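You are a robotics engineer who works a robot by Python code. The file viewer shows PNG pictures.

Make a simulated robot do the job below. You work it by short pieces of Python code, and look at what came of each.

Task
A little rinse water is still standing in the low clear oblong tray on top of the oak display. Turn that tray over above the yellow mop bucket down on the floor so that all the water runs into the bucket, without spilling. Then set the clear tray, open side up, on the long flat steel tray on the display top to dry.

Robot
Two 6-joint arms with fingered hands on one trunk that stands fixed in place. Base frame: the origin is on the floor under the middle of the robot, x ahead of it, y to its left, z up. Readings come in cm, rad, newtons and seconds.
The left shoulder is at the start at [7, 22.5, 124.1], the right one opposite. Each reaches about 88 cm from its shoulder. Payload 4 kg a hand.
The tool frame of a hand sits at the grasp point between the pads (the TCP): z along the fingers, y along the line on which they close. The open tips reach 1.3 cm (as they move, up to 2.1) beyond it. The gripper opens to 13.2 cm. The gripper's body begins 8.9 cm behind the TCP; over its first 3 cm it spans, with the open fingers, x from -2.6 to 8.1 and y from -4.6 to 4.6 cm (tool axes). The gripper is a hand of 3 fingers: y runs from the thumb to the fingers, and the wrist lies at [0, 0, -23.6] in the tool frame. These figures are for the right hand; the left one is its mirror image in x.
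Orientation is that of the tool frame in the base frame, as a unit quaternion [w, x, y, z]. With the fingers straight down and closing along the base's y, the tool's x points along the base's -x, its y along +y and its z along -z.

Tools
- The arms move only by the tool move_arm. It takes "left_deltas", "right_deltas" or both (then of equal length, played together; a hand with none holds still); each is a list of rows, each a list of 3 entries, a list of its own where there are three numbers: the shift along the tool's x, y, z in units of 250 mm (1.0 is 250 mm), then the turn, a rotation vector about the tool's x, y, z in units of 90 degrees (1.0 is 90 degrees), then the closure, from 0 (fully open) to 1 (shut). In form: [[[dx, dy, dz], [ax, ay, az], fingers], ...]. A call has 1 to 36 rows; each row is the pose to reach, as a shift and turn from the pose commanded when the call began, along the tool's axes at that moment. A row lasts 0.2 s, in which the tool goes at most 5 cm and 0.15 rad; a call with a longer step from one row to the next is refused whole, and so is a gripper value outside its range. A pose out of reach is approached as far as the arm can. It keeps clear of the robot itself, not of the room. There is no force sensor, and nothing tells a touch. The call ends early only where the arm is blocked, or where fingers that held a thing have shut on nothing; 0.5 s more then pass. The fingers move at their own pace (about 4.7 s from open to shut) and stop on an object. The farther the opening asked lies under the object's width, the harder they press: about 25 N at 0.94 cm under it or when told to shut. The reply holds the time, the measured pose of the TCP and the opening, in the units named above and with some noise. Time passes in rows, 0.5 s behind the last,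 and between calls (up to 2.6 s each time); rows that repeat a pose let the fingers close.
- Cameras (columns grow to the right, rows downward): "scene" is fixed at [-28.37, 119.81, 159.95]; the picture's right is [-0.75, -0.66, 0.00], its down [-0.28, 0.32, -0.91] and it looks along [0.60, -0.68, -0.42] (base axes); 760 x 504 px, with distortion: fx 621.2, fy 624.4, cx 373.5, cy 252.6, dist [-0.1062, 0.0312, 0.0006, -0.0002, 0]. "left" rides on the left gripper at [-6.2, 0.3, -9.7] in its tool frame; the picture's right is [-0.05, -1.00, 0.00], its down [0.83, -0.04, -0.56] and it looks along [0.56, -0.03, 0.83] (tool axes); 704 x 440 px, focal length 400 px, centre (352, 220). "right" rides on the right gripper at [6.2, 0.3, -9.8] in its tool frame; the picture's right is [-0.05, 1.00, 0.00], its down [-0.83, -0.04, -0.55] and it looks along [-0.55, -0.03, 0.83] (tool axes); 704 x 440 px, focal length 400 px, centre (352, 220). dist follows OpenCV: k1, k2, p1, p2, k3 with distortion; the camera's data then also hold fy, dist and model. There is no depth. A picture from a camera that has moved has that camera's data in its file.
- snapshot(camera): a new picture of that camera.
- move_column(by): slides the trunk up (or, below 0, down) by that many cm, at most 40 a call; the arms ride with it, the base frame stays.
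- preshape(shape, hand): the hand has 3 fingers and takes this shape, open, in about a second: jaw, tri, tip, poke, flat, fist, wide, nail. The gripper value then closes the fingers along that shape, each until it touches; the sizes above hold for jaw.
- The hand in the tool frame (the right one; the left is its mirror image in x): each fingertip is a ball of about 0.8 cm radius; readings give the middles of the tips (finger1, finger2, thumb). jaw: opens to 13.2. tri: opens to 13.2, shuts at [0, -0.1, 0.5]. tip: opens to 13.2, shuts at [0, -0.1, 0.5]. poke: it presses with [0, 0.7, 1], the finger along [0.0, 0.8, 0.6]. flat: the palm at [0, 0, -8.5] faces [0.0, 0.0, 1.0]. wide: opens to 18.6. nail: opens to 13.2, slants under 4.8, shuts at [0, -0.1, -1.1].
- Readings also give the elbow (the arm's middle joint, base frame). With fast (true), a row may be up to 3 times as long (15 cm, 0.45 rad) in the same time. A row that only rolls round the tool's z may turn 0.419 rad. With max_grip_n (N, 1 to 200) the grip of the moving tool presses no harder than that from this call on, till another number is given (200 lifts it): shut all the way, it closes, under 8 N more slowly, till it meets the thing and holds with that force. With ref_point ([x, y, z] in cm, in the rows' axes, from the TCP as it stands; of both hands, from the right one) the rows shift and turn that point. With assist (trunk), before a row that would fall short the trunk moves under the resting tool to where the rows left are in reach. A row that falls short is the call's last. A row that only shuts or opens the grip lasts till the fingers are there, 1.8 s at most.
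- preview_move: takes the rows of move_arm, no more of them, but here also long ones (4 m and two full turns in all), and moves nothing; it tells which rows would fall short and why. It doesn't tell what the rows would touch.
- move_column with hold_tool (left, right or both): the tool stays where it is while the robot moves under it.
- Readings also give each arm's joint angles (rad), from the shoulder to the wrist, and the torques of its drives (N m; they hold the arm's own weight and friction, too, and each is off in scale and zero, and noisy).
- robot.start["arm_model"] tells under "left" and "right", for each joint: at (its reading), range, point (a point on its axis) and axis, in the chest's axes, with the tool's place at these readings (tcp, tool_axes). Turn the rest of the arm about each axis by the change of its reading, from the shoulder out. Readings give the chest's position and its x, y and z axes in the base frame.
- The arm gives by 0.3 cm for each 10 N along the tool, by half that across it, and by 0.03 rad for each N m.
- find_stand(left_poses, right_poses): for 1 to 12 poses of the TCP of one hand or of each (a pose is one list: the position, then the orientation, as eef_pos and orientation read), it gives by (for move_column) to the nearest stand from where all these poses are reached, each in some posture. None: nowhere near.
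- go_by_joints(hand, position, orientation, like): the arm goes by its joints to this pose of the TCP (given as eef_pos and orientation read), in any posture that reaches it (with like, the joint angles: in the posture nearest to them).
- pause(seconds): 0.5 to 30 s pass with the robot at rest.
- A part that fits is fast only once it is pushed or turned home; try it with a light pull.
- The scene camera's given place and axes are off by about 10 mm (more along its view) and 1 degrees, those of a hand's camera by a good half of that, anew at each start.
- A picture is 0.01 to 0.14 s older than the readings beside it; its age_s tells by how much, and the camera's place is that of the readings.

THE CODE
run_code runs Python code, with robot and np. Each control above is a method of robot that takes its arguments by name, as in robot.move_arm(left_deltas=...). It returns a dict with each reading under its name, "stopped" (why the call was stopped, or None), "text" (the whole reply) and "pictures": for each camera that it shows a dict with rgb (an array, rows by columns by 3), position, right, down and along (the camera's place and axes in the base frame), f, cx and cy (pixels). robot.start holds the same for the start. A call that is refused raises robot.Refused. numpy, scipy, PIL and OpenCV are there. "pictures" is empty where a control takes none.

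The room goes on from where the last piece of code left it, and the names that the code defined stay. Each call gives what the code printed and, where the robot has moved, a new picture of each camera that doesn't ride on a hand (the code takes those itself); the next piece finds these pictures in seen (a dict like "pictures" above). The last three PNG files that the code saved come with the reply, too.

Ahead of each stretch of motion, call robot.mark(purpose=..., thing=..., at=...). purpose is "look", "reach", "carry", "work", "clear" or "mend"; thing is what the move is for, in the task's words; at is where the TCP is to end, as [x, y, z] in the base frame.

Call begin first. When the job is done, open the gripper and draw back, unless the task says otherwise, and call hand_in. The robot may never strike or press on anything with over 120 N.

Request:
begin()

```text
The code runs in /workdir/runs/start0.
clock: 0.0
left_eef_pos: [48.76, 38.99, 124.54]
left_orientation: [0.002, 0.004, 1.0, 0.001]
left_finger_gap: 13.19
left_shape: jaw
left_fingertips: [[-1.28, 7.38, 0.5], [1.29, 7.4, 0.49], [-0.02, -7.46, 0.4]]
left_joint angles: [2.993, 0.494, 0.0, 1.595, -0.499, -1.381, 1.574]
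left_joint torques: [9.55, -6.22, -0.07, -5.89, -0.01, -0.05, -0.03]
left_elbow: [14.2, 37.73, 151.61]
right_eef_pos: [55.29, -10.81, 119.98]
right_orientation: [0.001, 0.004, 1.0, -0.001]
right_finger_gap: 13.16
right_shape: jaw
right_fingertips: [[1.18, 7.4, 0.56], [-1.24, 7.42, 0.49], [0.05, -7.5, 0.39]]
right_joint angles: [2.756, -0.312, 0.0, 1.484, 0.302, -1.248, -1.534]
right_joint torques: [12.19, 4.29, -0.29, -5.13, 0.08, -0.16, -0.08]
right_elbow: [21.44, -12.7, 151.32]
trunk travel left (down, up): [-77.4, 6.6]
chest position: [2.4, 0.03, 124.06]
chest axes: [[0.9998, 0.0003, -0.0191], [-0.0003, 1.0, -0.0001], [0.0191, 0.0001, 0.9998]]
at 0 s; pictures: scene
```

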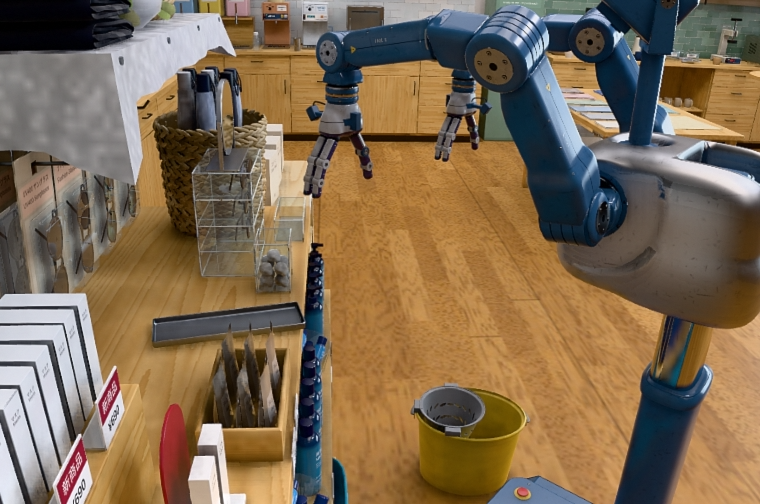

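```python
from PIL import Image
import json
print({k:(v if k not in('pictures',) else None) for k,v in robot.start.items()})
def save(p,name,s=1,box=None):
    im=Image.fromarray(np.asarray(p['rgb']).astype(np.uint8))
    if box: im=im.crop(box)
    if s!=1: im=im.resize((int(im.width*s),int(im.height*s)),Image.LANCZOS)
    im.save(name)
S0=robot.start['pictures']['scene']
print({k:v for k,v in S0.items() if k!='rgb'})
L0=robot.snapshot(camera='left')['pictures']['left']
R0=robot.snapshot(camera='right')['pictures']['right']
print({k:v for k,v in L0.items() if k!='rgb'})
print({k:v for k,v in R0.items() if k!='rgb'})
save(S0,'s.png',2);save(L0,'l.png',2);save(R0,'r.png',2)
```

```text
{'stopped': None, 'text': 'clock: 0.0\nleft_eef_pos: [48.76, 38.99, 124.54]\nleft_orientation: [0.002, 0.004, 1.0, 0.001]\nleft_finger_gap: 13.19\nleft_shape: jaw\nleft_fingertips: [[-1.28, 7.38, 0.5], [1.29, 7.4, 0.49], [-0.02, -7.46, 0.4]]\nleft_joint angles: [2.993, 0.494, 0.0, 1.595, -0.499, -1.381, 1.574]\nleft_joint torques: [9.55, -6.22, -0.07, -5.89, -0.01, -0.05, -0.03]\nleft_elbow: [14.2, 37.73, 151.61]\nright_eef_pos: [55.29, -10.81, 119.98]\nright_orientation: [0.001, 0.004, 1.0, -0.001]\nright_finger_gap: 13.16\nright_shape: jaw\nright_fingertips: [[1.18, 7.4, 0.56], [-1.24, 7.42, 0.49], [0.05, -7.5, 0.39]]\nright_joint angles: [2.756, -0.312, 0.0, 1.484, 0.302, -1.248, -1.534]\nright_joint torques: [12.19, 4.29, -0.29, -5.13, 0.08, -0.16, -0.08]\nright_elbow: [21.44, -12.7, 151.32]\ntrunk travel left (down, up): [-77.4, 6.6]\nchest position: [2.4, 0.03, 124.06]\nchest axes: [[0.9998, 0.0003, -0.0191], [-0.0003, 1.0, -0.0001], [0.0191, 0.0001, 0.9998]]', 'clock': 0.0, 'left_eef_pos': [48.76, 38.99, 124.54], 'left_orientation': [0.002, 0.004, 1.0, 0.001], 'left_finger_gap': 13.19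, 'left_shape': 'jaw', 'left_fingertips': [[-1.28, 7.38, 0.5], [1.29, 7.4, 0.49], [-0.02, -7.46, 0.4]], 'left_joint angles': [2.993, 0.494, 0.0, 1.595, -0.499, -1.381, 1.574], 'left_joint torques': [9.55, -6.22, -0.07, -5.89, -0.01, -0.05, -0.03], 'left_elbow': [14.2, 37.73, 151.61], 'right_eef_pos': [55.29, -10.81, 119.98], 'right_orientation': [0.001, 0.004, 1.0, -0.001], 'right_finger_gap': 13.16, 'right_shape': 'jaw', 'right_fingertips': [[1.18, 7.4, 0.56], [-1.24, 7.42, 0.49], [0.05, -7.5, 0.39]], 'right_joint angles': [2.756, -0.312, 0.0, 1.484, 0.302, -1.248, -1.534], 'right_joint torques': [12.19, 4.29, -0.29, -5.13, 0.08, -0.16, -0.08], 'right_elbow': [21.44, -12.7, 151.32], 'trunk travel left (down, up)': [-77.4, 6.6], 'chest position': [2.4, 0.03, 124.06], 'chest axes': [[0.9998, 0.0003, -0.0191], [-0.0003, 1.0, -0.0001], [0.0191, 0.0001, 0.9998]], 'pictures': None, 'arm_model': {'left': {'at': [2.99376, 0.49375, 0.0, 1.59453, -0.49847, -1.38021, 1.57499], 'range': [[-1.15192, 2.96706], [-0.40143, 2.56563], [0.0, 0.0], [0.03491, 2.51327], [-2.86234, 2.86234], [-2.00713, 2.00713], [-3.00197, 3.00197]], 'point': [[4.63, 15.49, 0.14], [4.63, 22.49, 0.14], [5.72, 27.07, 8.59], [11.25, 37.77, 27.92], [21.71, 39.08, 29.02], [43.05, 38.84, 25.8], [43.27, 38.85, 20.3]], 'axis': [[0.0, -1.0, -0.0001], [-0.9917, 0.0, 0.1284], [0.0, 0.0, 0.0], [-0.0609, 0.8806, -0.4699], [-0.9888, 0.0112, 0.1491], [-0.0118, -0.9999, -0.0032], [-0.0409, -0.0027, 0.9992]], 'slides': [False, False, False, False, False, False, False], 'tcp': [44.02, 38.9, 2.18], 'tool_axes': [[-0.9991, 0.0078, -0.0409], [0.0077, 1.0, 0.003], [0.0409, 0.0027, -0.9992]]}, 'right': {'at': [2.75587, -0.31276, 0.0, 1.4837, 0.30142, -1.24826, -1.53467], 'range': [[-1.15192, 2.96706], [-0.40143, 2.56563], [0.0, 0.0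], [0.03491, 2.51327], [-2.86234, 2.86234], [-2.00713, 2.00713], [-3.00197, 3.00197]], 'point': [[4.63, -15.51, 0.13], [4.63, -22.51, 0.13], [7.93, -19.54, 8.73], [18.43, -12.59, 27.71], [28.95, -11.4, 27.62], [49.67, -10.82, 21.58], [49.89, -10.83, 16.08]], 'axis': [[0.0, -1.0, -0.0001], [0.9335, 0.0, -0.3584], [0.0, 0.0, 0.0], [-0.1103, 0.9515, -0.2872], [0.9597, 0.0268, -0.2797], [0.0286, -0.9996, 0.0023], [0.0391, -0.0012, -0.9992]], 'slides': [False, False, False, False, False, False, False], 'tcp': [50.59, -10.85, -2.04], 'tool_axes': [[-0.9992, 0.0075, -0.0391], [0.0076, 1.0, -0.0009], [0.0391, -0.0012, -0.9992]]}}}
{'position': array([-28.37, 119.81, 159.95]), 'right': array([-0.7499, -0.6615,  0.    ]), 'down': array([-0.281 ,  0.3185, -0.9053]), 'along': array([ 0.5989, -0.6789, -0.4248]), 'f': 621.2, 'cx': 373.5, 'cy': 252.6, 'fy': 624.4, 'dist': array([-0.1062,  0.0312,  0.0006, -0.0002,  0.    ]), 'model': 'radial', 'age_s': 0.088}
{'position': array([ 54.94,  39.13, 134.15]), 'right': array([ 0.0442, -0.999 , -0.0028]), 'down': array([-0.833 , -0.0383,  0.5519]), 'along': array([-0.5514, -0.0221, -0.8339]), 'f': 399.5, 'cx': 352.0, 'cy': 220.0, 'age_s': 0.093}
{'position': array([ 48.81, -10.32, 129.9 ]), 'right': array([ 0.0595,  0.9982, -0.0021]), 'down': array([ 0.8295, -0.0483,  0.5564]), 'along': array([ 0.5553, -0.0349, -0.8309]), 'f': 399.5, 'cx': 352.0, 'cy': 220.0, 'age_s': 0.064}
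at 0 s; pictures: s.png, l.png, r.png
```

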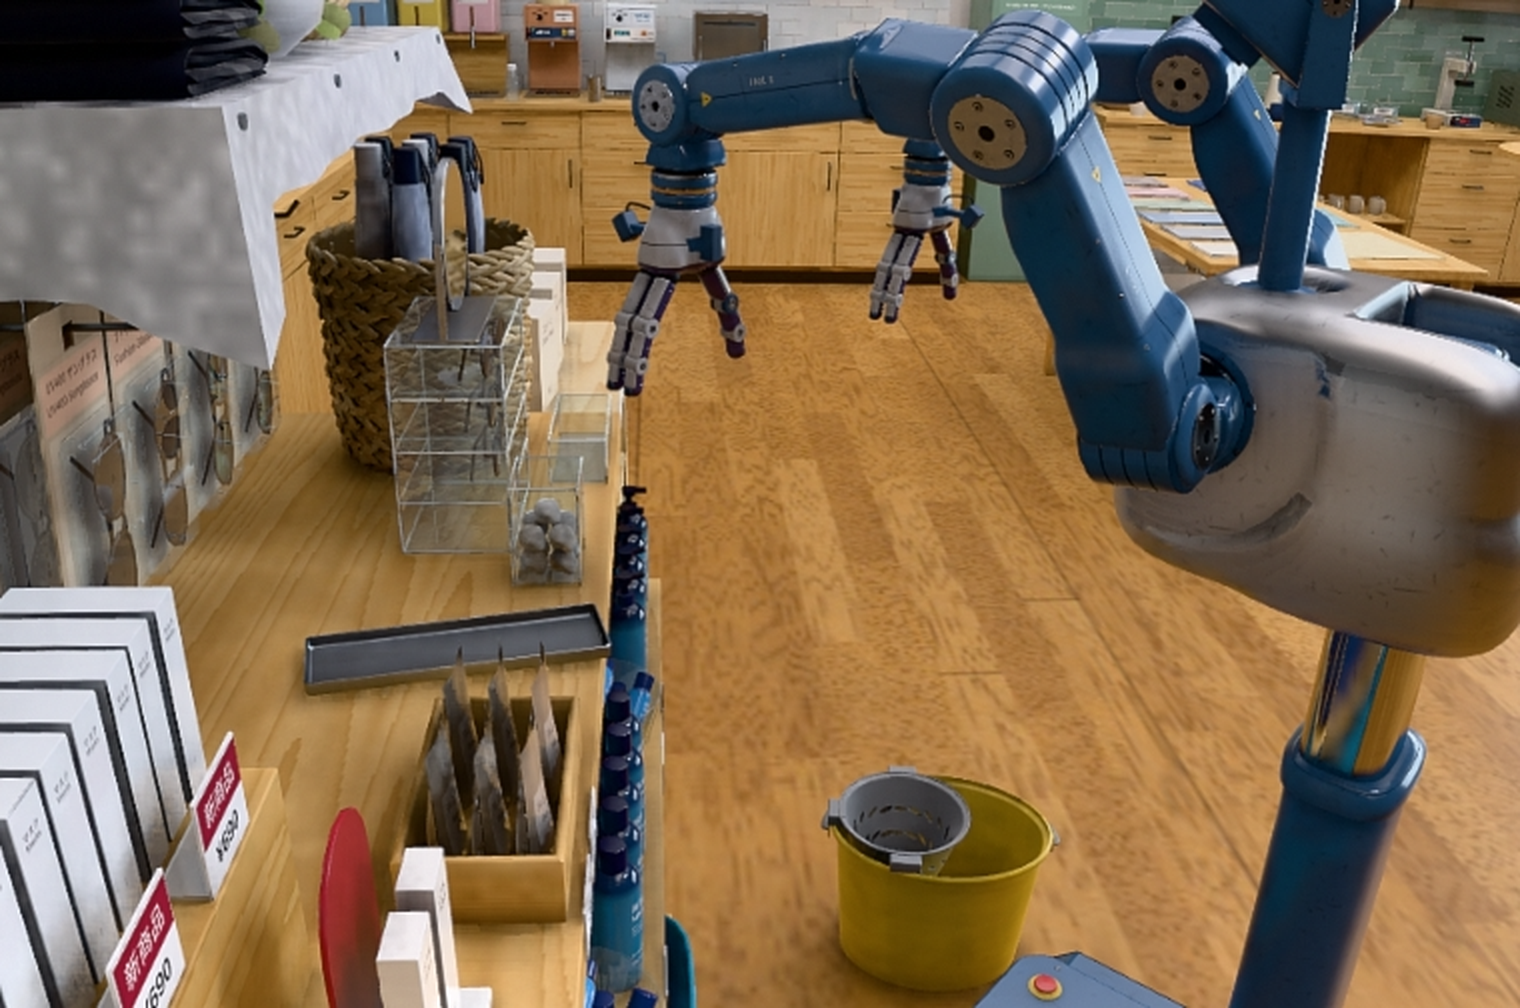

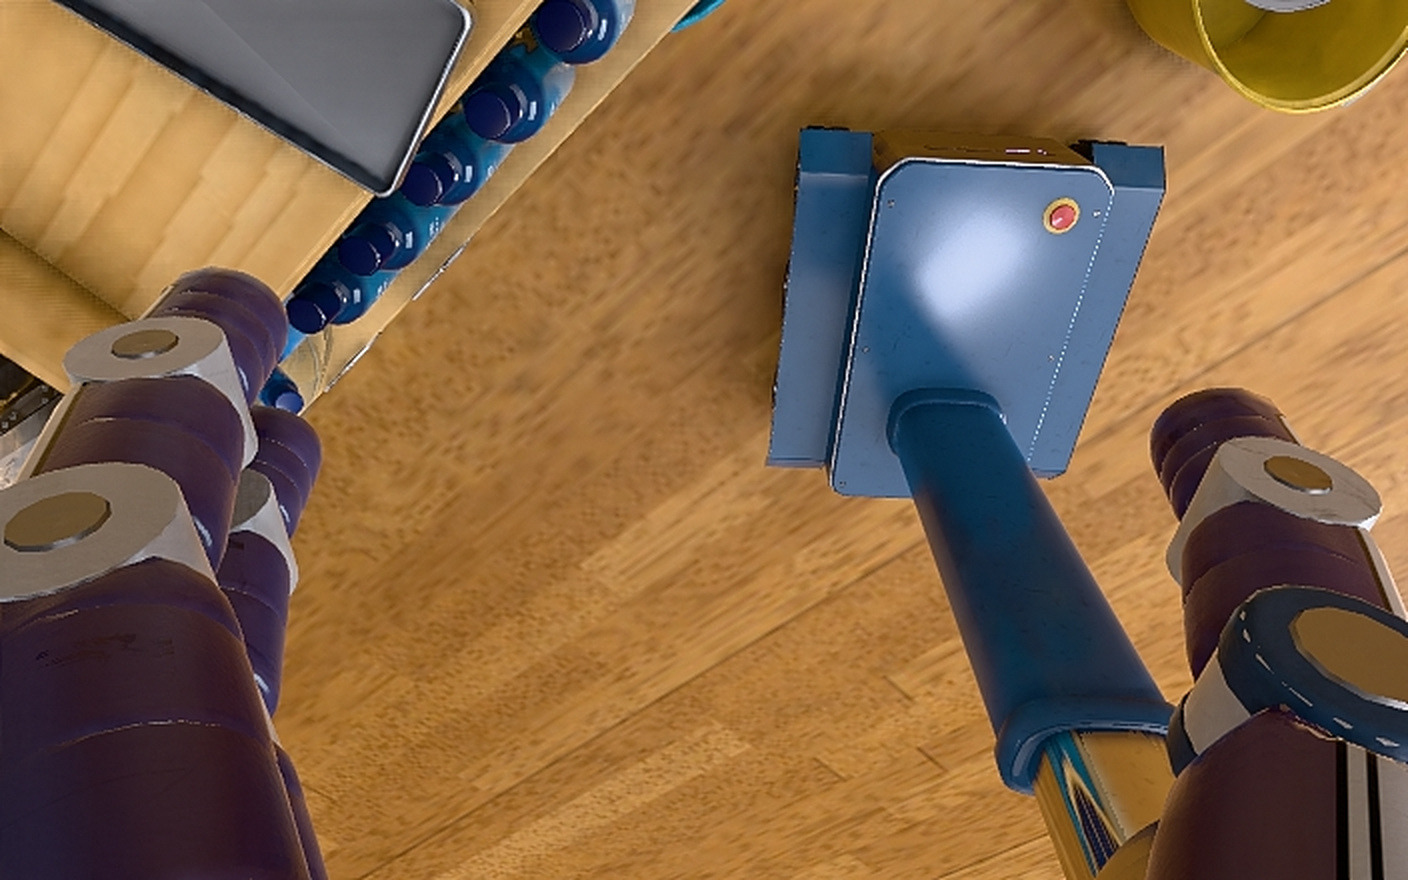

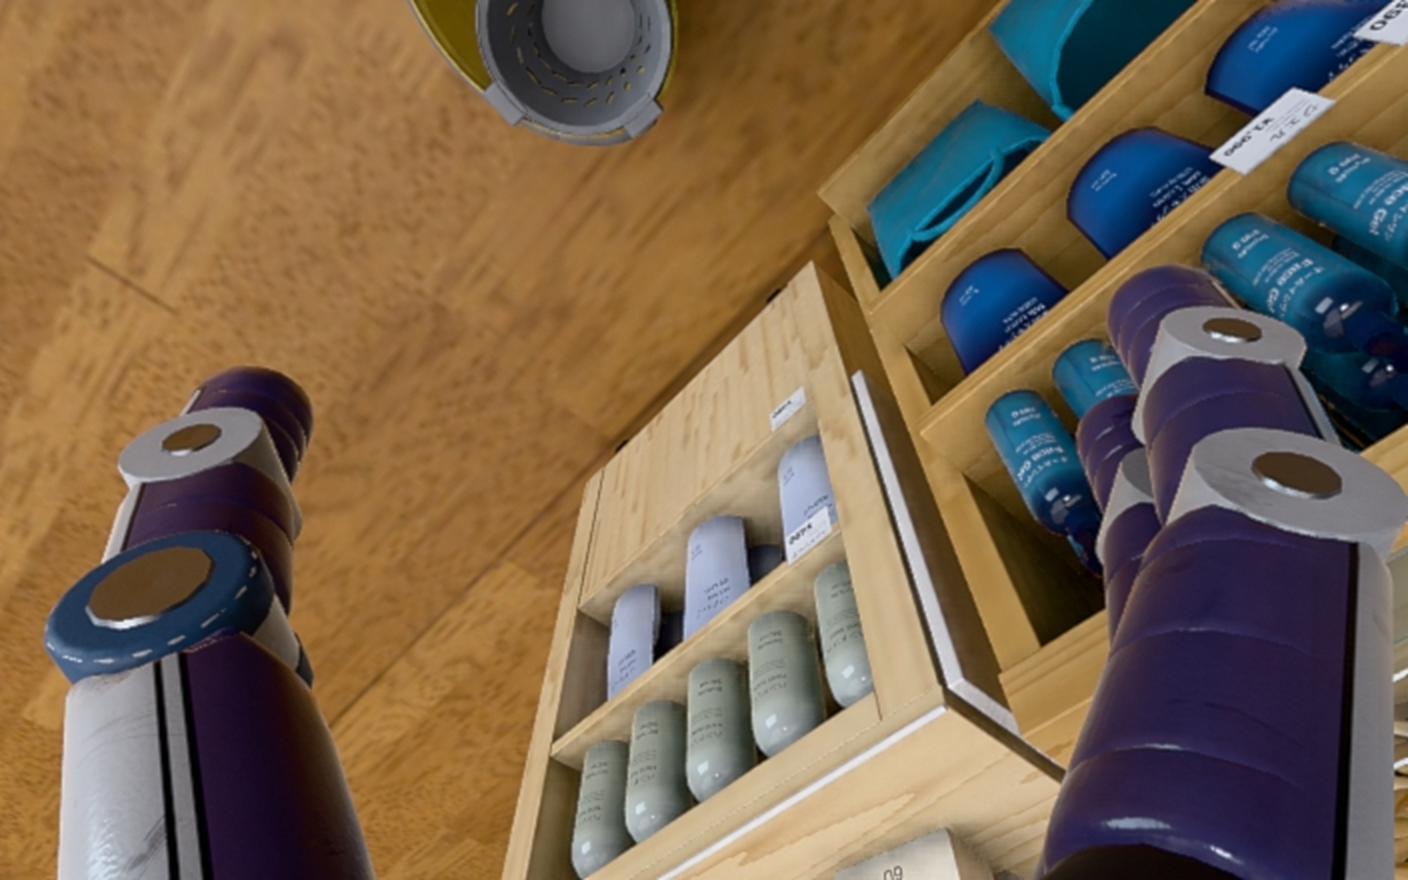

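```python
import cv2
from scipy.spatial.transform import Rotation as Rot
def ray(p,u,v):
    if 'dist' in p and p['dist'] is not None:
        K=np.array([[p['f'],0,p['cx']],[0,p['fy'],p['cy']],[0,0,1]])
        x,y=cv2.undistortPoints(np.array([[[u,v]]],float),K,np.array(p['dist'],float)).ravel()
    else:
        x=(u-p['cx'])/p['f'];y=(v-p['cy'])/p['f']
    d=x*np.array(p['right'])+y*np.array(p['down'])+np.array(p['along'])
    return np.array(p['position'],float),d/np.linalg.norm(d)
def atz(p,u,v,z):
    o,d=ray(p,u,v);return o+d*(z-o[2])/d[2]
def proj(p,X):
    X=np.array(X,float)-p['position']
    c=np.array([X@p['right'],X@p['down'],X@p['along']])
    if 'dist' in p:
        K=np.array([[p['f'],0,p['cx']],[0,p['fy'],p['cy']],[0,0,1]])
        return cv2.projectPoints(c.reshape(1,3),np.zeros(3),np.zeros(3),K,np.array(p['dist'],float))[0].ravel()
    return np.array([p['cx']+p['f']*c[0]/c[2],p['cy']+p['f']*c[1]/c[2]])
def tri(*obs):
    A=np.zeros((3,3));b=np.zeros(3);rs=[ray(*o) for o in obs]
    for o,d in rs:
        M=np.eye(3)-np.outer(d,d);A+=M;b+=M@o
    X=np.linalg.solve(A,b)
    return X.round(2),[round(float(np.linalg.norm(np.cross(X-o,d))),2) for o,d in rs]
np.set_printoptions(precision=3,suppress=True)
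save(S0,'a.png',8,(230,160,350,305))
save(S0,'b.png',7,(140,280,330,370))
save(S0,'c.png',8,(400,370,550,504))
print(tri((S0,305,323.5),(L0,193,97)))
print(tri((S0,297,302),(L0,236,8)))
```

```text
(array([45.06, 53.59, 99.43]), [1.41, 1.41])
(array([52.14, 49.12, 99.32]), [1.44, 1.44])
at 0 s; pictures: a.png, b.png, c.png
```

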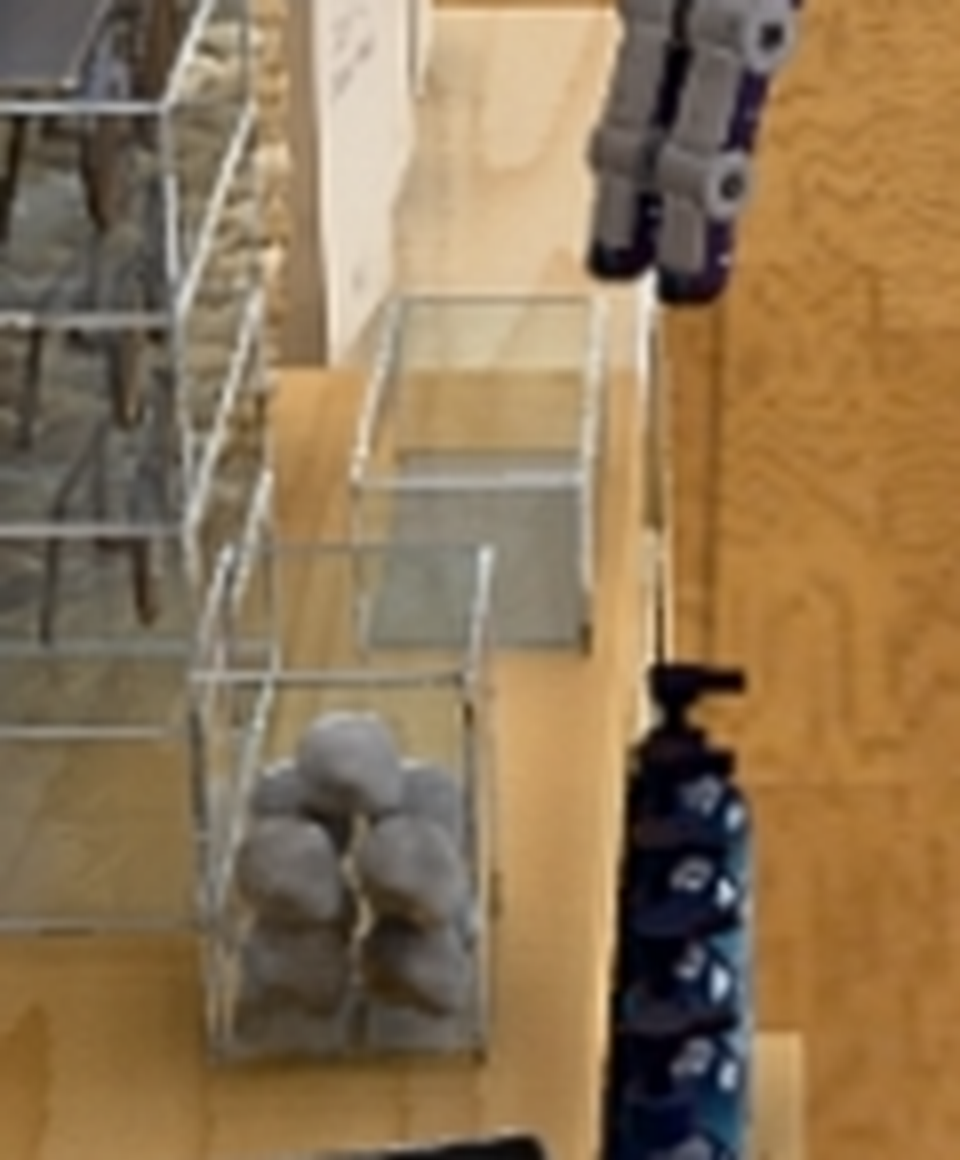

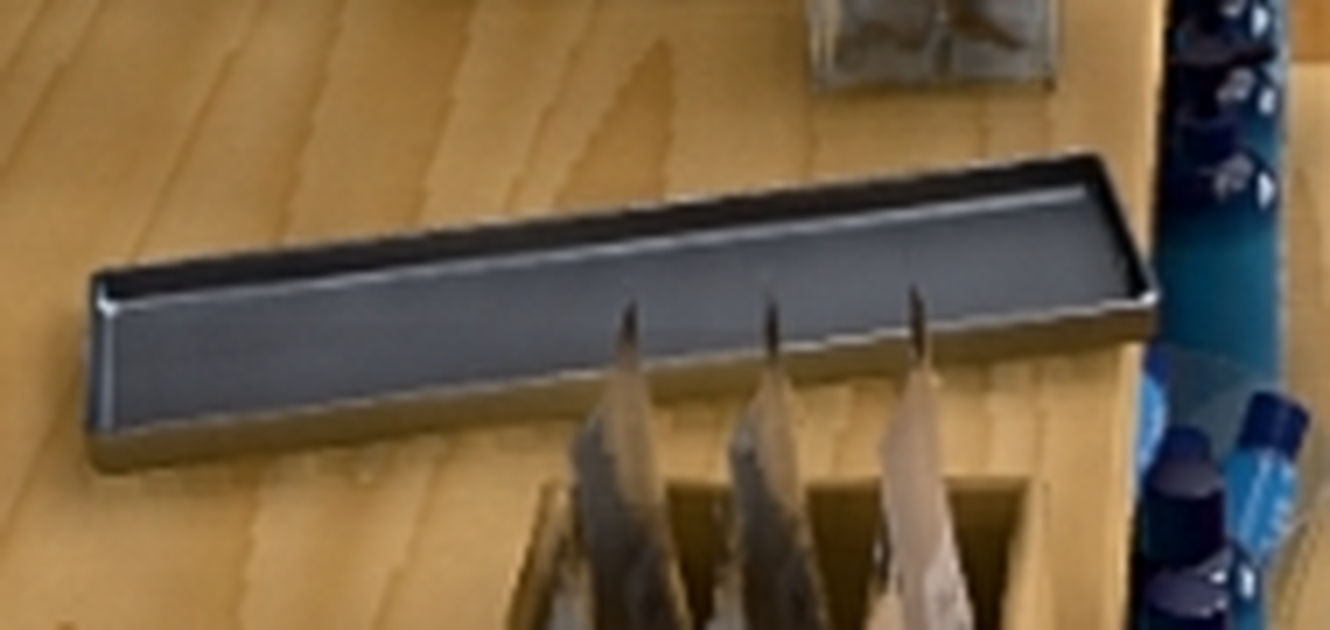

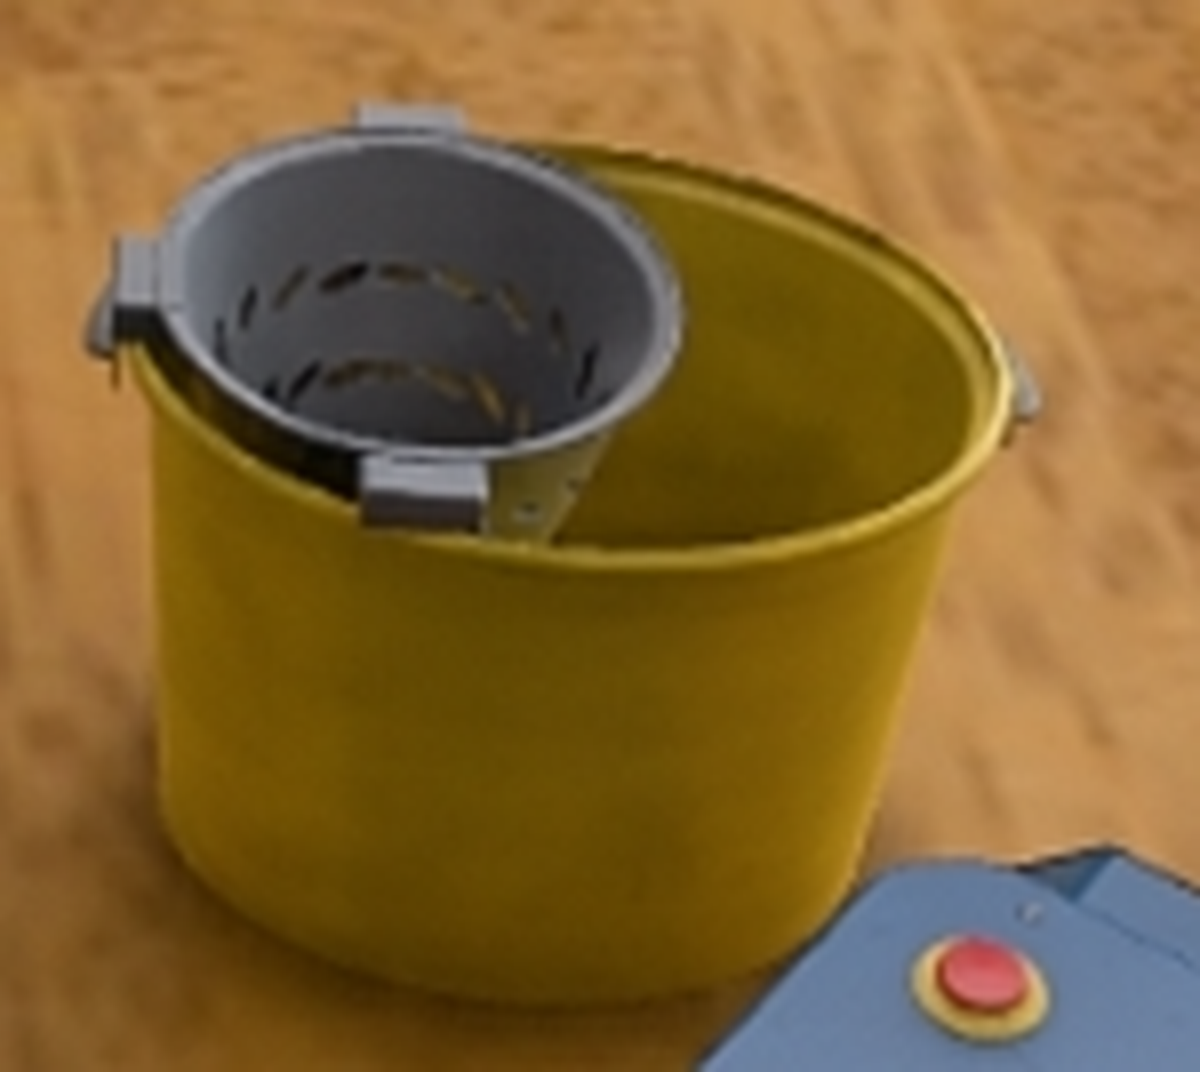

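```python
from PIL import ImageDraw
def Rq(q): return Rot.from_quat([q[1],q[2],q[3],q[0]]).as_matrix()
def qR(R):
    q=Rot.from_matrix(R).as_quat();return [float(q[3]),float(q[0]),float(q[1]),float(q[2])]
def tips(r,h): return np.array(r[h+'_eef_pos'])+np.array(r[h+'_fingertips'])@Rq(r[h+'_orientation']).T
def overlay(p,name,pts=(),s=1,box=None,lines=()):
    im=Image.fromarray(np.asarray(p['rgb']).astype(np.uint8))
    if box is None: box=(0,0,im.width,im.height)
    im=im.crop(box);im=im.resize((int(im.width*s),int(im.height*s)),Image.LANCZOS)
    d=ImageDraw.Draw(im)
    f=lambda X:(proj(p,X)+0.5-np.array(box[:2]))*s
    for X in pts:
        u,v=f(X);d.ellipse([u-3,v-3,u+3,v+3],outline='red',fill='red')
    for a,b in lines:
        d.line([tuple(f(a)),tuple(f(b))],fill='lime',width=1)
    im.save(name)
st=robot.start
TL=tips(st,'left');TR=tips(st,'right')
for X in list(TL)+list(TR): print(X,proj(S0,X))
overlay(S0,'a.png',list(TL)+list(TR),7,(290,80,500,210))
overlay(L0,'l.png',TL,2);overlay(R0,'r.png',TR,2)
```

```text
[ 50.101  46.36  124.06 ] [316.79  180.638]
[ 47.531  46.401 124.06 ] [326.621 183.732]
[ 48.722  31.531 124.125] [376.488 163.535]
[ 54.17   -3.402 119.403] [454.117 146.278]
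[ 56.59   -3.401 119.478] [445.986 144.186]
[ 55.181 -18.31  119.605] [483.482 133.471]
at 0 s; pictures: a.png, l.png, r.png
```

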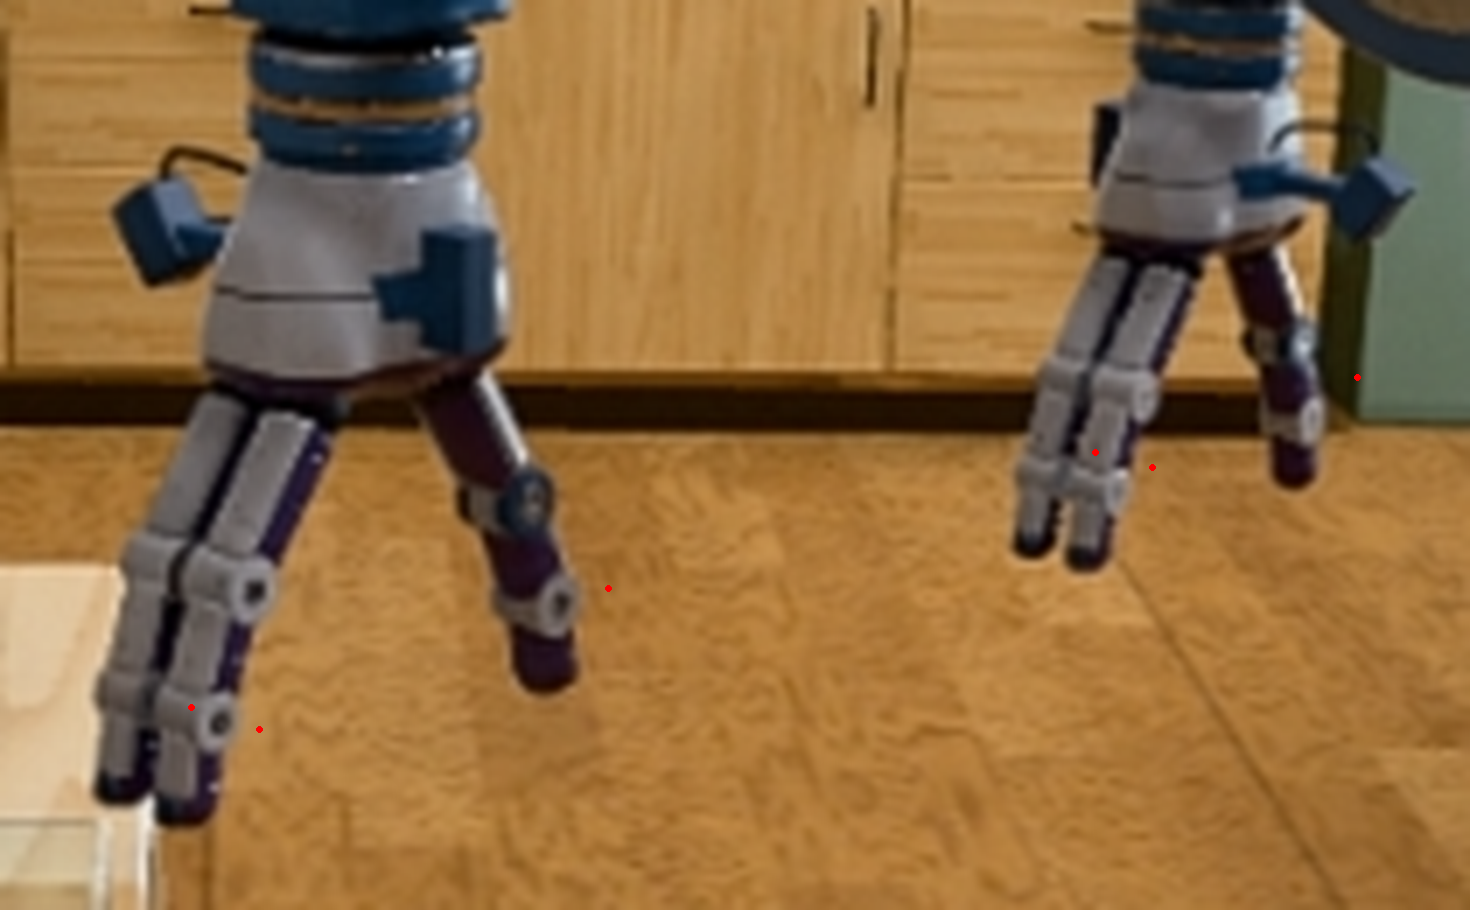

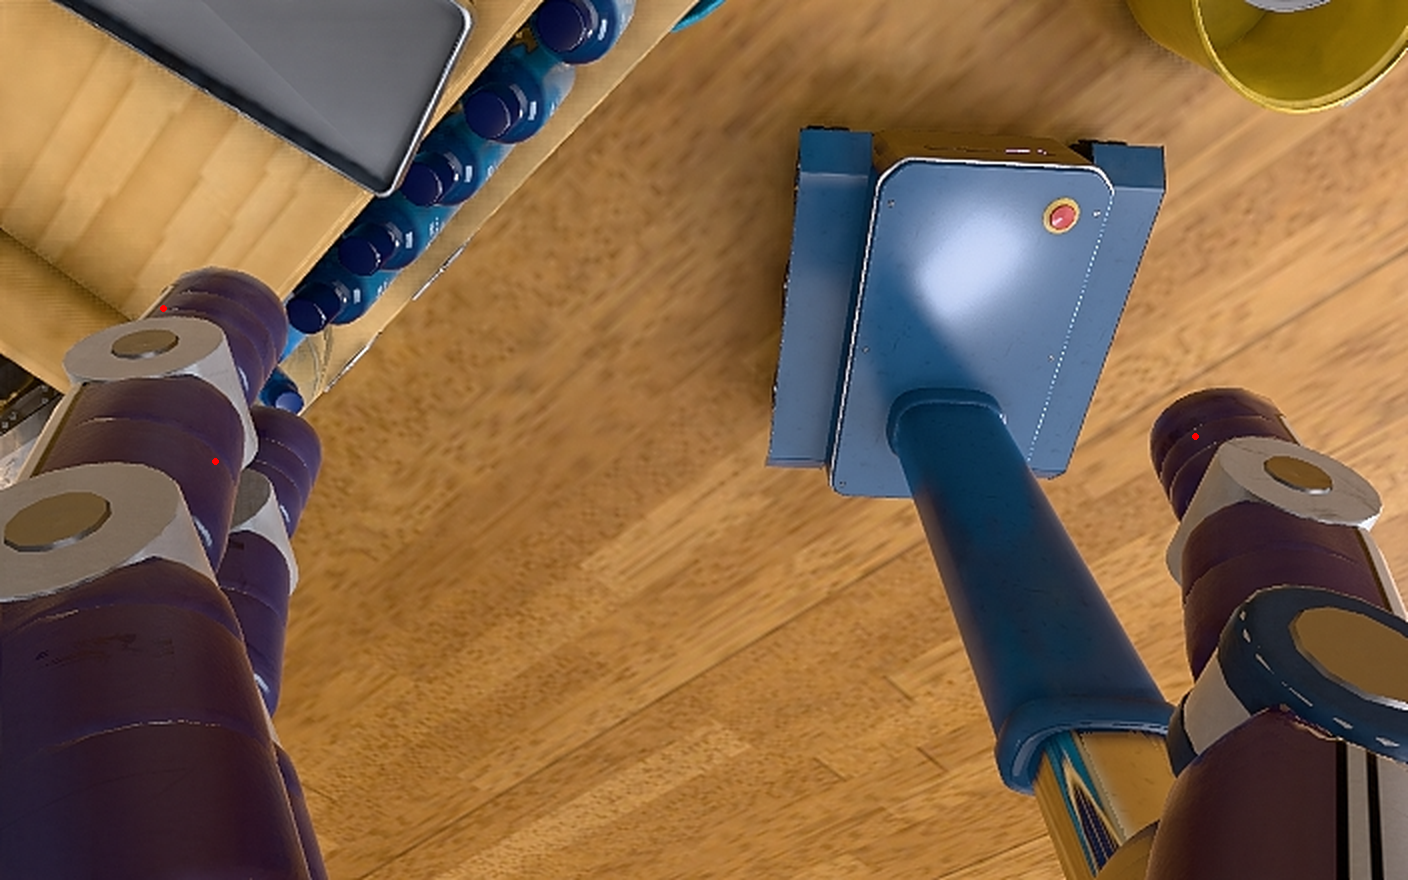

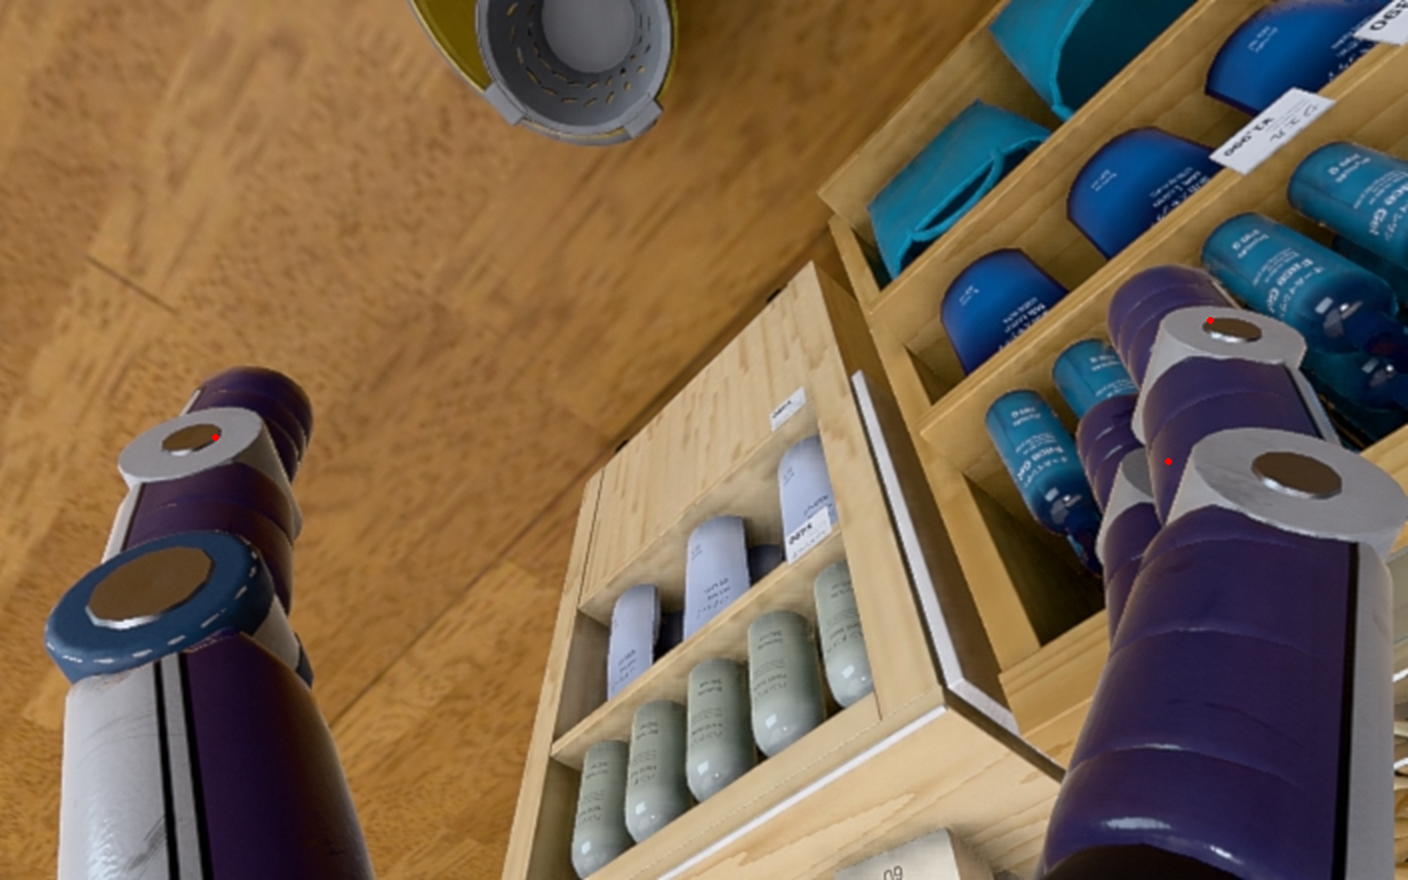

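```python
from scipy.optimize import least_squares
def corr(p,c):
    q=dict(p);B=np.array([p['right'],p['down'],p['along']]).T
    U,_,Vt=np.linalg.svd(B);B=U@Vt
    B2=B@Rot.from_rotvec(c[3:]).as_matrix()
    q['position']=np.array(p['position'])+B@c[:3]
    q['right'],q['down'],q['along']=B2.T
    return q
cs=lambda u,v,s,x0,y0:(u/s+x0-.5,v/s+y0-.5)
h2=lambda u,v:(u/2-.5,v/2-.5)
known=[('scene',S0,X,cs(u,v,7,290,80),.7) for X,(u,v) in zip(list(TL)+list(TR),[(125,778),(188,799),(545,664),(1088,551),(1036,538),(1294,467)])]
known+=[('left',L0,X,h2(u,v),12) for X,(u,v) in zip(TL,[(222,325),(268,458),(1208,445)])]
known+=[('right',R0,X,h2(u,v),12) for X,(u,v) in zip(TR,[(1170,322),(1130,450),(255,422)])]
feat={'st1':[('scene',S0,cs(1153,298,7,140,280)),('left',L0,h2(386,192))],
'st2':[('scene',S0,cs(1097,155,7,140,280)),('left',L0,h2(470,14))],
'estop':[('scene',S0,cs(982,968,8,400,370)),('left',L0,h2(1063,216))],
'clipA':[('scene',S0,cs(412,112,8,400,370)),('right',R0,h2(503,105))],
'clipB':[('scene',S0,cs(130,272,8,400,370)),('right',R0,h2(644,120))]}
CI={'scene':0,'left':1,'right':2}
def bundle(known,feat,extra=None):
    names=list(feat)
    X0=[tri(*[(p,*uv) for _,p,uv in feat[n]])[0] for n in names]
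    sig=np.array([.7,.7,1.3,.012,.012,.012]+[.4,.4,.7,.007,.007,.007]*2)
    def res(x):
        C=x[:18].reshape(3,6);P=x[18:].reshape(-1,3);r=list(x[:18]/sig)
        for c,p,X,uv,s in known: r+=list((proj(corr(p,C[CI[c]]),X)-uv)/s)
        for n,X in zip(names,P):
            for c,p,uv in feat[n]: r+=list((proj(corr(p,C[CI[c]]),X)-uv)/(0.7 if c=='scene' else 1.5))
        if extra: r+=list(extra(C,dict(zip(names,P))))
        return np.array(r)
    o=least_squares(res,np.r_[np.zeros(18),np.ravel(X0)],x_scale=np.r_[sig,np.ones(3*len(names))])
    print('cost',o.cost,'max',np.abs(o.fun).max())
    return o.x[:18].reshape(3,6),dict(zip(names,o.x[18:].reshape(-1,3))),o
C,P,o=bundle(known,feat,lambda C,P:[(P['st1'][2]-P['st2'][2])/.1,(P['clipA'][2]-P['clipB'][2])/.2])
print(C);print(P)
Sc=corr(S0,C[0]);Lc=corr(L0,C[1]);Rc=corr(R0,C[2])
zr=P['st1'][2]
for uv in [(92,275),(90,435),(1153,298),(1097,155)]: print('steel',atz(Sc,*cs(*uv,7,140,280),zr))
for zt in [zr-1.2]:
  for uv in [(365,648),(588,650),(400,452)]: print('clear bottom',atz(Sc,*cs(*uv,8,230,160),zt))
  for h in (5,5.5,6):
    print([atz(Sc,*cs(*uv,8,230,160),zt+h) for uv in [(357,482),(588,480),(600,298),(395,298)]])
  for uv in [(212,1062),(485,1058)]: print('cotton bottom',atz(Sc,*cs(*uv,8,230,160),zt))
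  print([atz(Sc,*cs(*uv,8,230,160),zt+11) for uv in [(192,678),(472,678),(488,546),(228,546)]])
  for uv in [(598,1150),(640,375)]: print('edge',atz(Sc,*cs(*uv,8,230,160),zt))
zb=P['clipA'][2]-2
print([atz(Sc,*cs(*uv,8,400,370),zb) for uv in [(130,350),(250,470),(600,560),(850,530),(1005,390),(900,250),(600,150)]])
print([atz(Lc,*h2(*uv),zb) for uv in [(1195,5),(1230,80),(1305,110),(1400,55)]])
print([atz(Sc,*cs(*uv,8,400,370),zb+2) for uv in [(160,280),(420,125),(682,310),(450,460)]])
print([atz(Sc,*cs(*uv,8,400,370),0) for uv in [(165,830),(330,960),(560,1005),(780,960)]])
```

```text
cost 6.0243858814192714 max 1.3223030252854486
[[ 0.318 -0.177 -0.011  0.016  0.015 -0.015]
 [-0.384 -0.076 -0.523  0.003 -0.004 -0.002]
 [ 0.035  0.127 -0.804 -0.001  0.    -0.001]]
{'st1': array([ 45.139,  52.521, 101.4  ]), 'st2': array([ 51.869,  48.281, 101.408]), 'estop': array([23.474, -9.444, 27.339]), 'clipA': array([ 66.941, -35.877,  29.177]), 'clipB': array([ 69.536, -18.936,  29.126])}
steel [ 66.447  71.16  101.4  ]
steel [ 59.506  75.395 101.4  ]
steel [ 45.117  52.533 101.4  ]
steel [ 51.931  48.269 101.4  ]
clear bottom [ 80.115  29.454 100.2  ]
clear bottom [ 75.075  24.866 100.2  ]
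clear bottom [ 91.972  17.71  100.2  ]
[array([ 80.935,  28.782, 105.2  ]), array([ 75.998,  23.83 , 105.2  ]), array([ 87.972,  12.108, 105.2  ]), array([ 92.908,  16.854, 105.2  ])]
[array([ 79.938,  29.608, 105.7  ]), array([ 75.046,  24.701, 105.7  ]), array([ 86.911,  13.086, 105.7  ]), array([ 91.802,  17.789, 105.7  ])]
[array([ 78.941,  30.435, 106.2  ]), array([ 74.094,  25.573, 106.2  ]), array([ 85.85 ,  14.064, 106.2  ]), array([ 90.696,  18.724, 106.2  ])]
cotton bottom [ 62.505  49.78  100.2  ]
cotton bottom [ 57.588  44.824 100.2  ]
[array([ 61.82,  50.15, 111.2 ]), array([ 56.836,  45.408, 111.2  ]), array([ 62.986,  39.343, 111.2  ]), array([ 67.905,  44.035, 111.2  ])]
edge [ 51.93   46.166 100.2  ]
edge [ 91.607   6.948 100.2  ]
[array([ 67.753, -16.723,  27.177]), array([ 59.502, -13.965,  27.177]), array([ 45.89 , -18.883,  27.177]), array([ 39.282, -27.073,  27.177]), array([ 38.828, -39.029,  27.177]), array([ 46.911, -44.395,  27.177]), array([ 60.622, -41.735,  27.177])]
[array([ 48.914, -17.818,  27.177]), array([ 41.074, -25.209,  27.177]), array([ 38.07 , -35.995,  27.177]), array([ 44.742, -44.609,  27.177])]
[array([ 68.169, -19.16 ,  29.177]), array([ 66.221, -35.507,  29.177]), array([ 50.644, -32.214,  29.177]), array([ 52.544, -17.809,  29.177])]
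[array([ 65.886, -19.143,   0.   ]), array([ 55.837, -17.691,   0.   ]), array([ 46.911, -22.108,   0.   ]), array([ 41.121, -30.602,   0.   ])]
at 0 s; pictures: none, as the robot has not moved
```

```python
save(S0,'a.png',5,(140,55,330,300))
save(S0,'b.png',4,(0,0,260,220))
AM=st['arm_model']['left']
Rch=np.array(st['chest axes']).T; pch=np.array(st['chest position'])
Rx=Rot.from_rotvec([0,0.0187,0]).as_matrix()
def fk(q,dz=0,full=False):
    R=np.eye(3);t=np.zeros(3);pts=[]
    for i in range(7):
        p=np.array(AM['point'][i]);pts.append(R@p+t)
        if i==2: continue
        a=np.array(AM['axis'][i]);a=a/np.linalg.norm(a)
        Ri=Rot.from_rotvec(a*(q[i]-AM['at'][i])).as_matrix()
        t=t+R@(p-Ri@p);R=R@Ri
    W=lambda x:Rx@(pch+Rch@x)+np.array([0,0,dz])
    p=W(R@np.array(AM['tcp'])+t);Rt=Rx@Rch@R@np.array(AM['tool_axes']).T
    return (p,Rt,[W(x) for x in pts]) if full else (p,Rt)
print(fk(st['left_joint angles']))
idx=[0,1,3,4,5,6];lo=np.array(AM['range'])[idx,0];hi=np.array(AM['range'])[idx,1]
def ik(p,R,q0,dz=0):
    def f(x):
        q=np.zeros(7);q[idx]=x;pp,RR=fk(q,dz)
        return np.r_[pp-p,20*Rot.from_matrix(RR@R.T).as_rotvec()]
    o=least_squares(f,np.clip(np.array(q0)[idx],lo+1e-4,hi-1e-4),bounds=(lo,hi))
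    q=np.zeros(7);q[idx]=o.x;return q,np.linalg.norm(o.fun)
def Rgr(yaw,pitch):
    y,p=np.radians([yaw,pitch]);a=np.array([np.cos(y),np.sin(y),0])
    z=a*np.cos(p)+np.array([0,0,-np.sin(p)]);yy=np.array([-np.sin(y),np.cos(y),0])
    return np.array([np.cross(yy,z),yy,z]).T
yaw0=-44.6;a0=np.array([np.cos(np.radians(yaw0)),np.sin(np.radians(yaw0)),0]);b0=np.array([-a0[1],a0[0],0]);Z=np.array([0,0,1.])
N0=np.array([77.5,27.15,100.2])
disp=lambda X:np.array([(X-N0)@a0,(X-N0)@b0,X[2]])
for p in (30,35,40,45,50):
  for d in (4,6):
    q,e=ik(N0+a0*d+Z*3,Rgr(yaw0,p),st['left_joint angles']);print(p,d,q,round(e,2))
print('tower',[disp(atz(Sc,u,v,100.2)) for u,v in [(201,276),(256,276),(264,241)]])
for h in (120,121,122): print([disp(atz(Sc,u,v,h)) for u,v in [(192,172.5),(250.5,173),(262,148),(207,148)]])
print('cotton',[disp(atz(Sc,*cs(*uv,8,230,160),111)) for uv in [(192,678),(472,678),(488,546),(228,546)]])
print('edge',[disp(atz(Sc,*cs(*uv,8,230,160),100.2)) for uv in [(598,1150),(640,375)]])
```

```text
(array([ 48.748,  38.95 , 124.457]), array([[-1.   ,  0.009,  0.001],
       [ 0.009,  1.   ,  0.003],
       [-0.001,  0.003, -1.   ]]))
30 4 [ 1.935  0.313  0.     0.973  1.276 -0.828 -0.416] 0.0
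30 6 [ 1.891  0.274  0.     0.887  1.273 -0.829 -0.355] 0.0
35 4 [ 1.952  0.294  0.     0.947  1.134 -0.8   -0.278] 0.0
35 6 [ 1.904  0.256  0.     0.856  1.126 -0.807 -0.213] 0.0
40 4 [ 1.958  0.271  0.     0.907  0.984 -0.792 -0.127] 0.0
40 6 [ 1.906  0.235  0.     0.807  0.972 -0.808 -0.058] 0.0
45 4 [ 1.955  0.247  0.     0.851  0.833 -0.808  0.029] 0.0
45 6 [ 1.896  0.212  0.     0.737  0.819 -0.836  0.099] 0.0
50 4 [ 1.938  0.221  0.     0.775  0.688 -0.85   0.18 ] 0.0
50 6 [ 1.868  0.187  0.     0.637  0.674 -0.893  0.252] 0.0
tower [array([-18.696,  18.177, 100.2  ]), array([-19.082,   6.291, 100.2  ]), array([  0.02 ,   6.165, 100.2  ])]
[array([ -7.804,  20.274, 120.   ]), array([ -8.61 ,   7.397, 120.   ]), array([ 12.574,   6.767, 120.   ]), array([ 13.004,  20.512, 120.   ])]
[array([-11.11 ,  19.552, 121.   ]), array([-11.895,   6.997, 121.   ]), array([  8.761,   6.382, 121.   ]), array([  9.18 ,  19.785, 121.   ])]
[array([-14.415,  18.83 , 122.   ]), array([-15.18 ,   6.596, 122.   ]), array([  4.947,   5.997, 122.   ]), array([  5.356,  19.057, 122.   ])]
cotton [array([-26.853,   5.424, 111.   ]), array([-27.072,  -1.48 , 111.   ]), array([-18.4 ,  -1.48, 111.  ]), array([-18.19 ,   5.342, 111.   ])]
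edge [array([-31.559,  -4.414, 100.2  ]), array([ 24.229,  -4.479, 100.2  ])]
at 0 s; pictures: a.png, b.png
```

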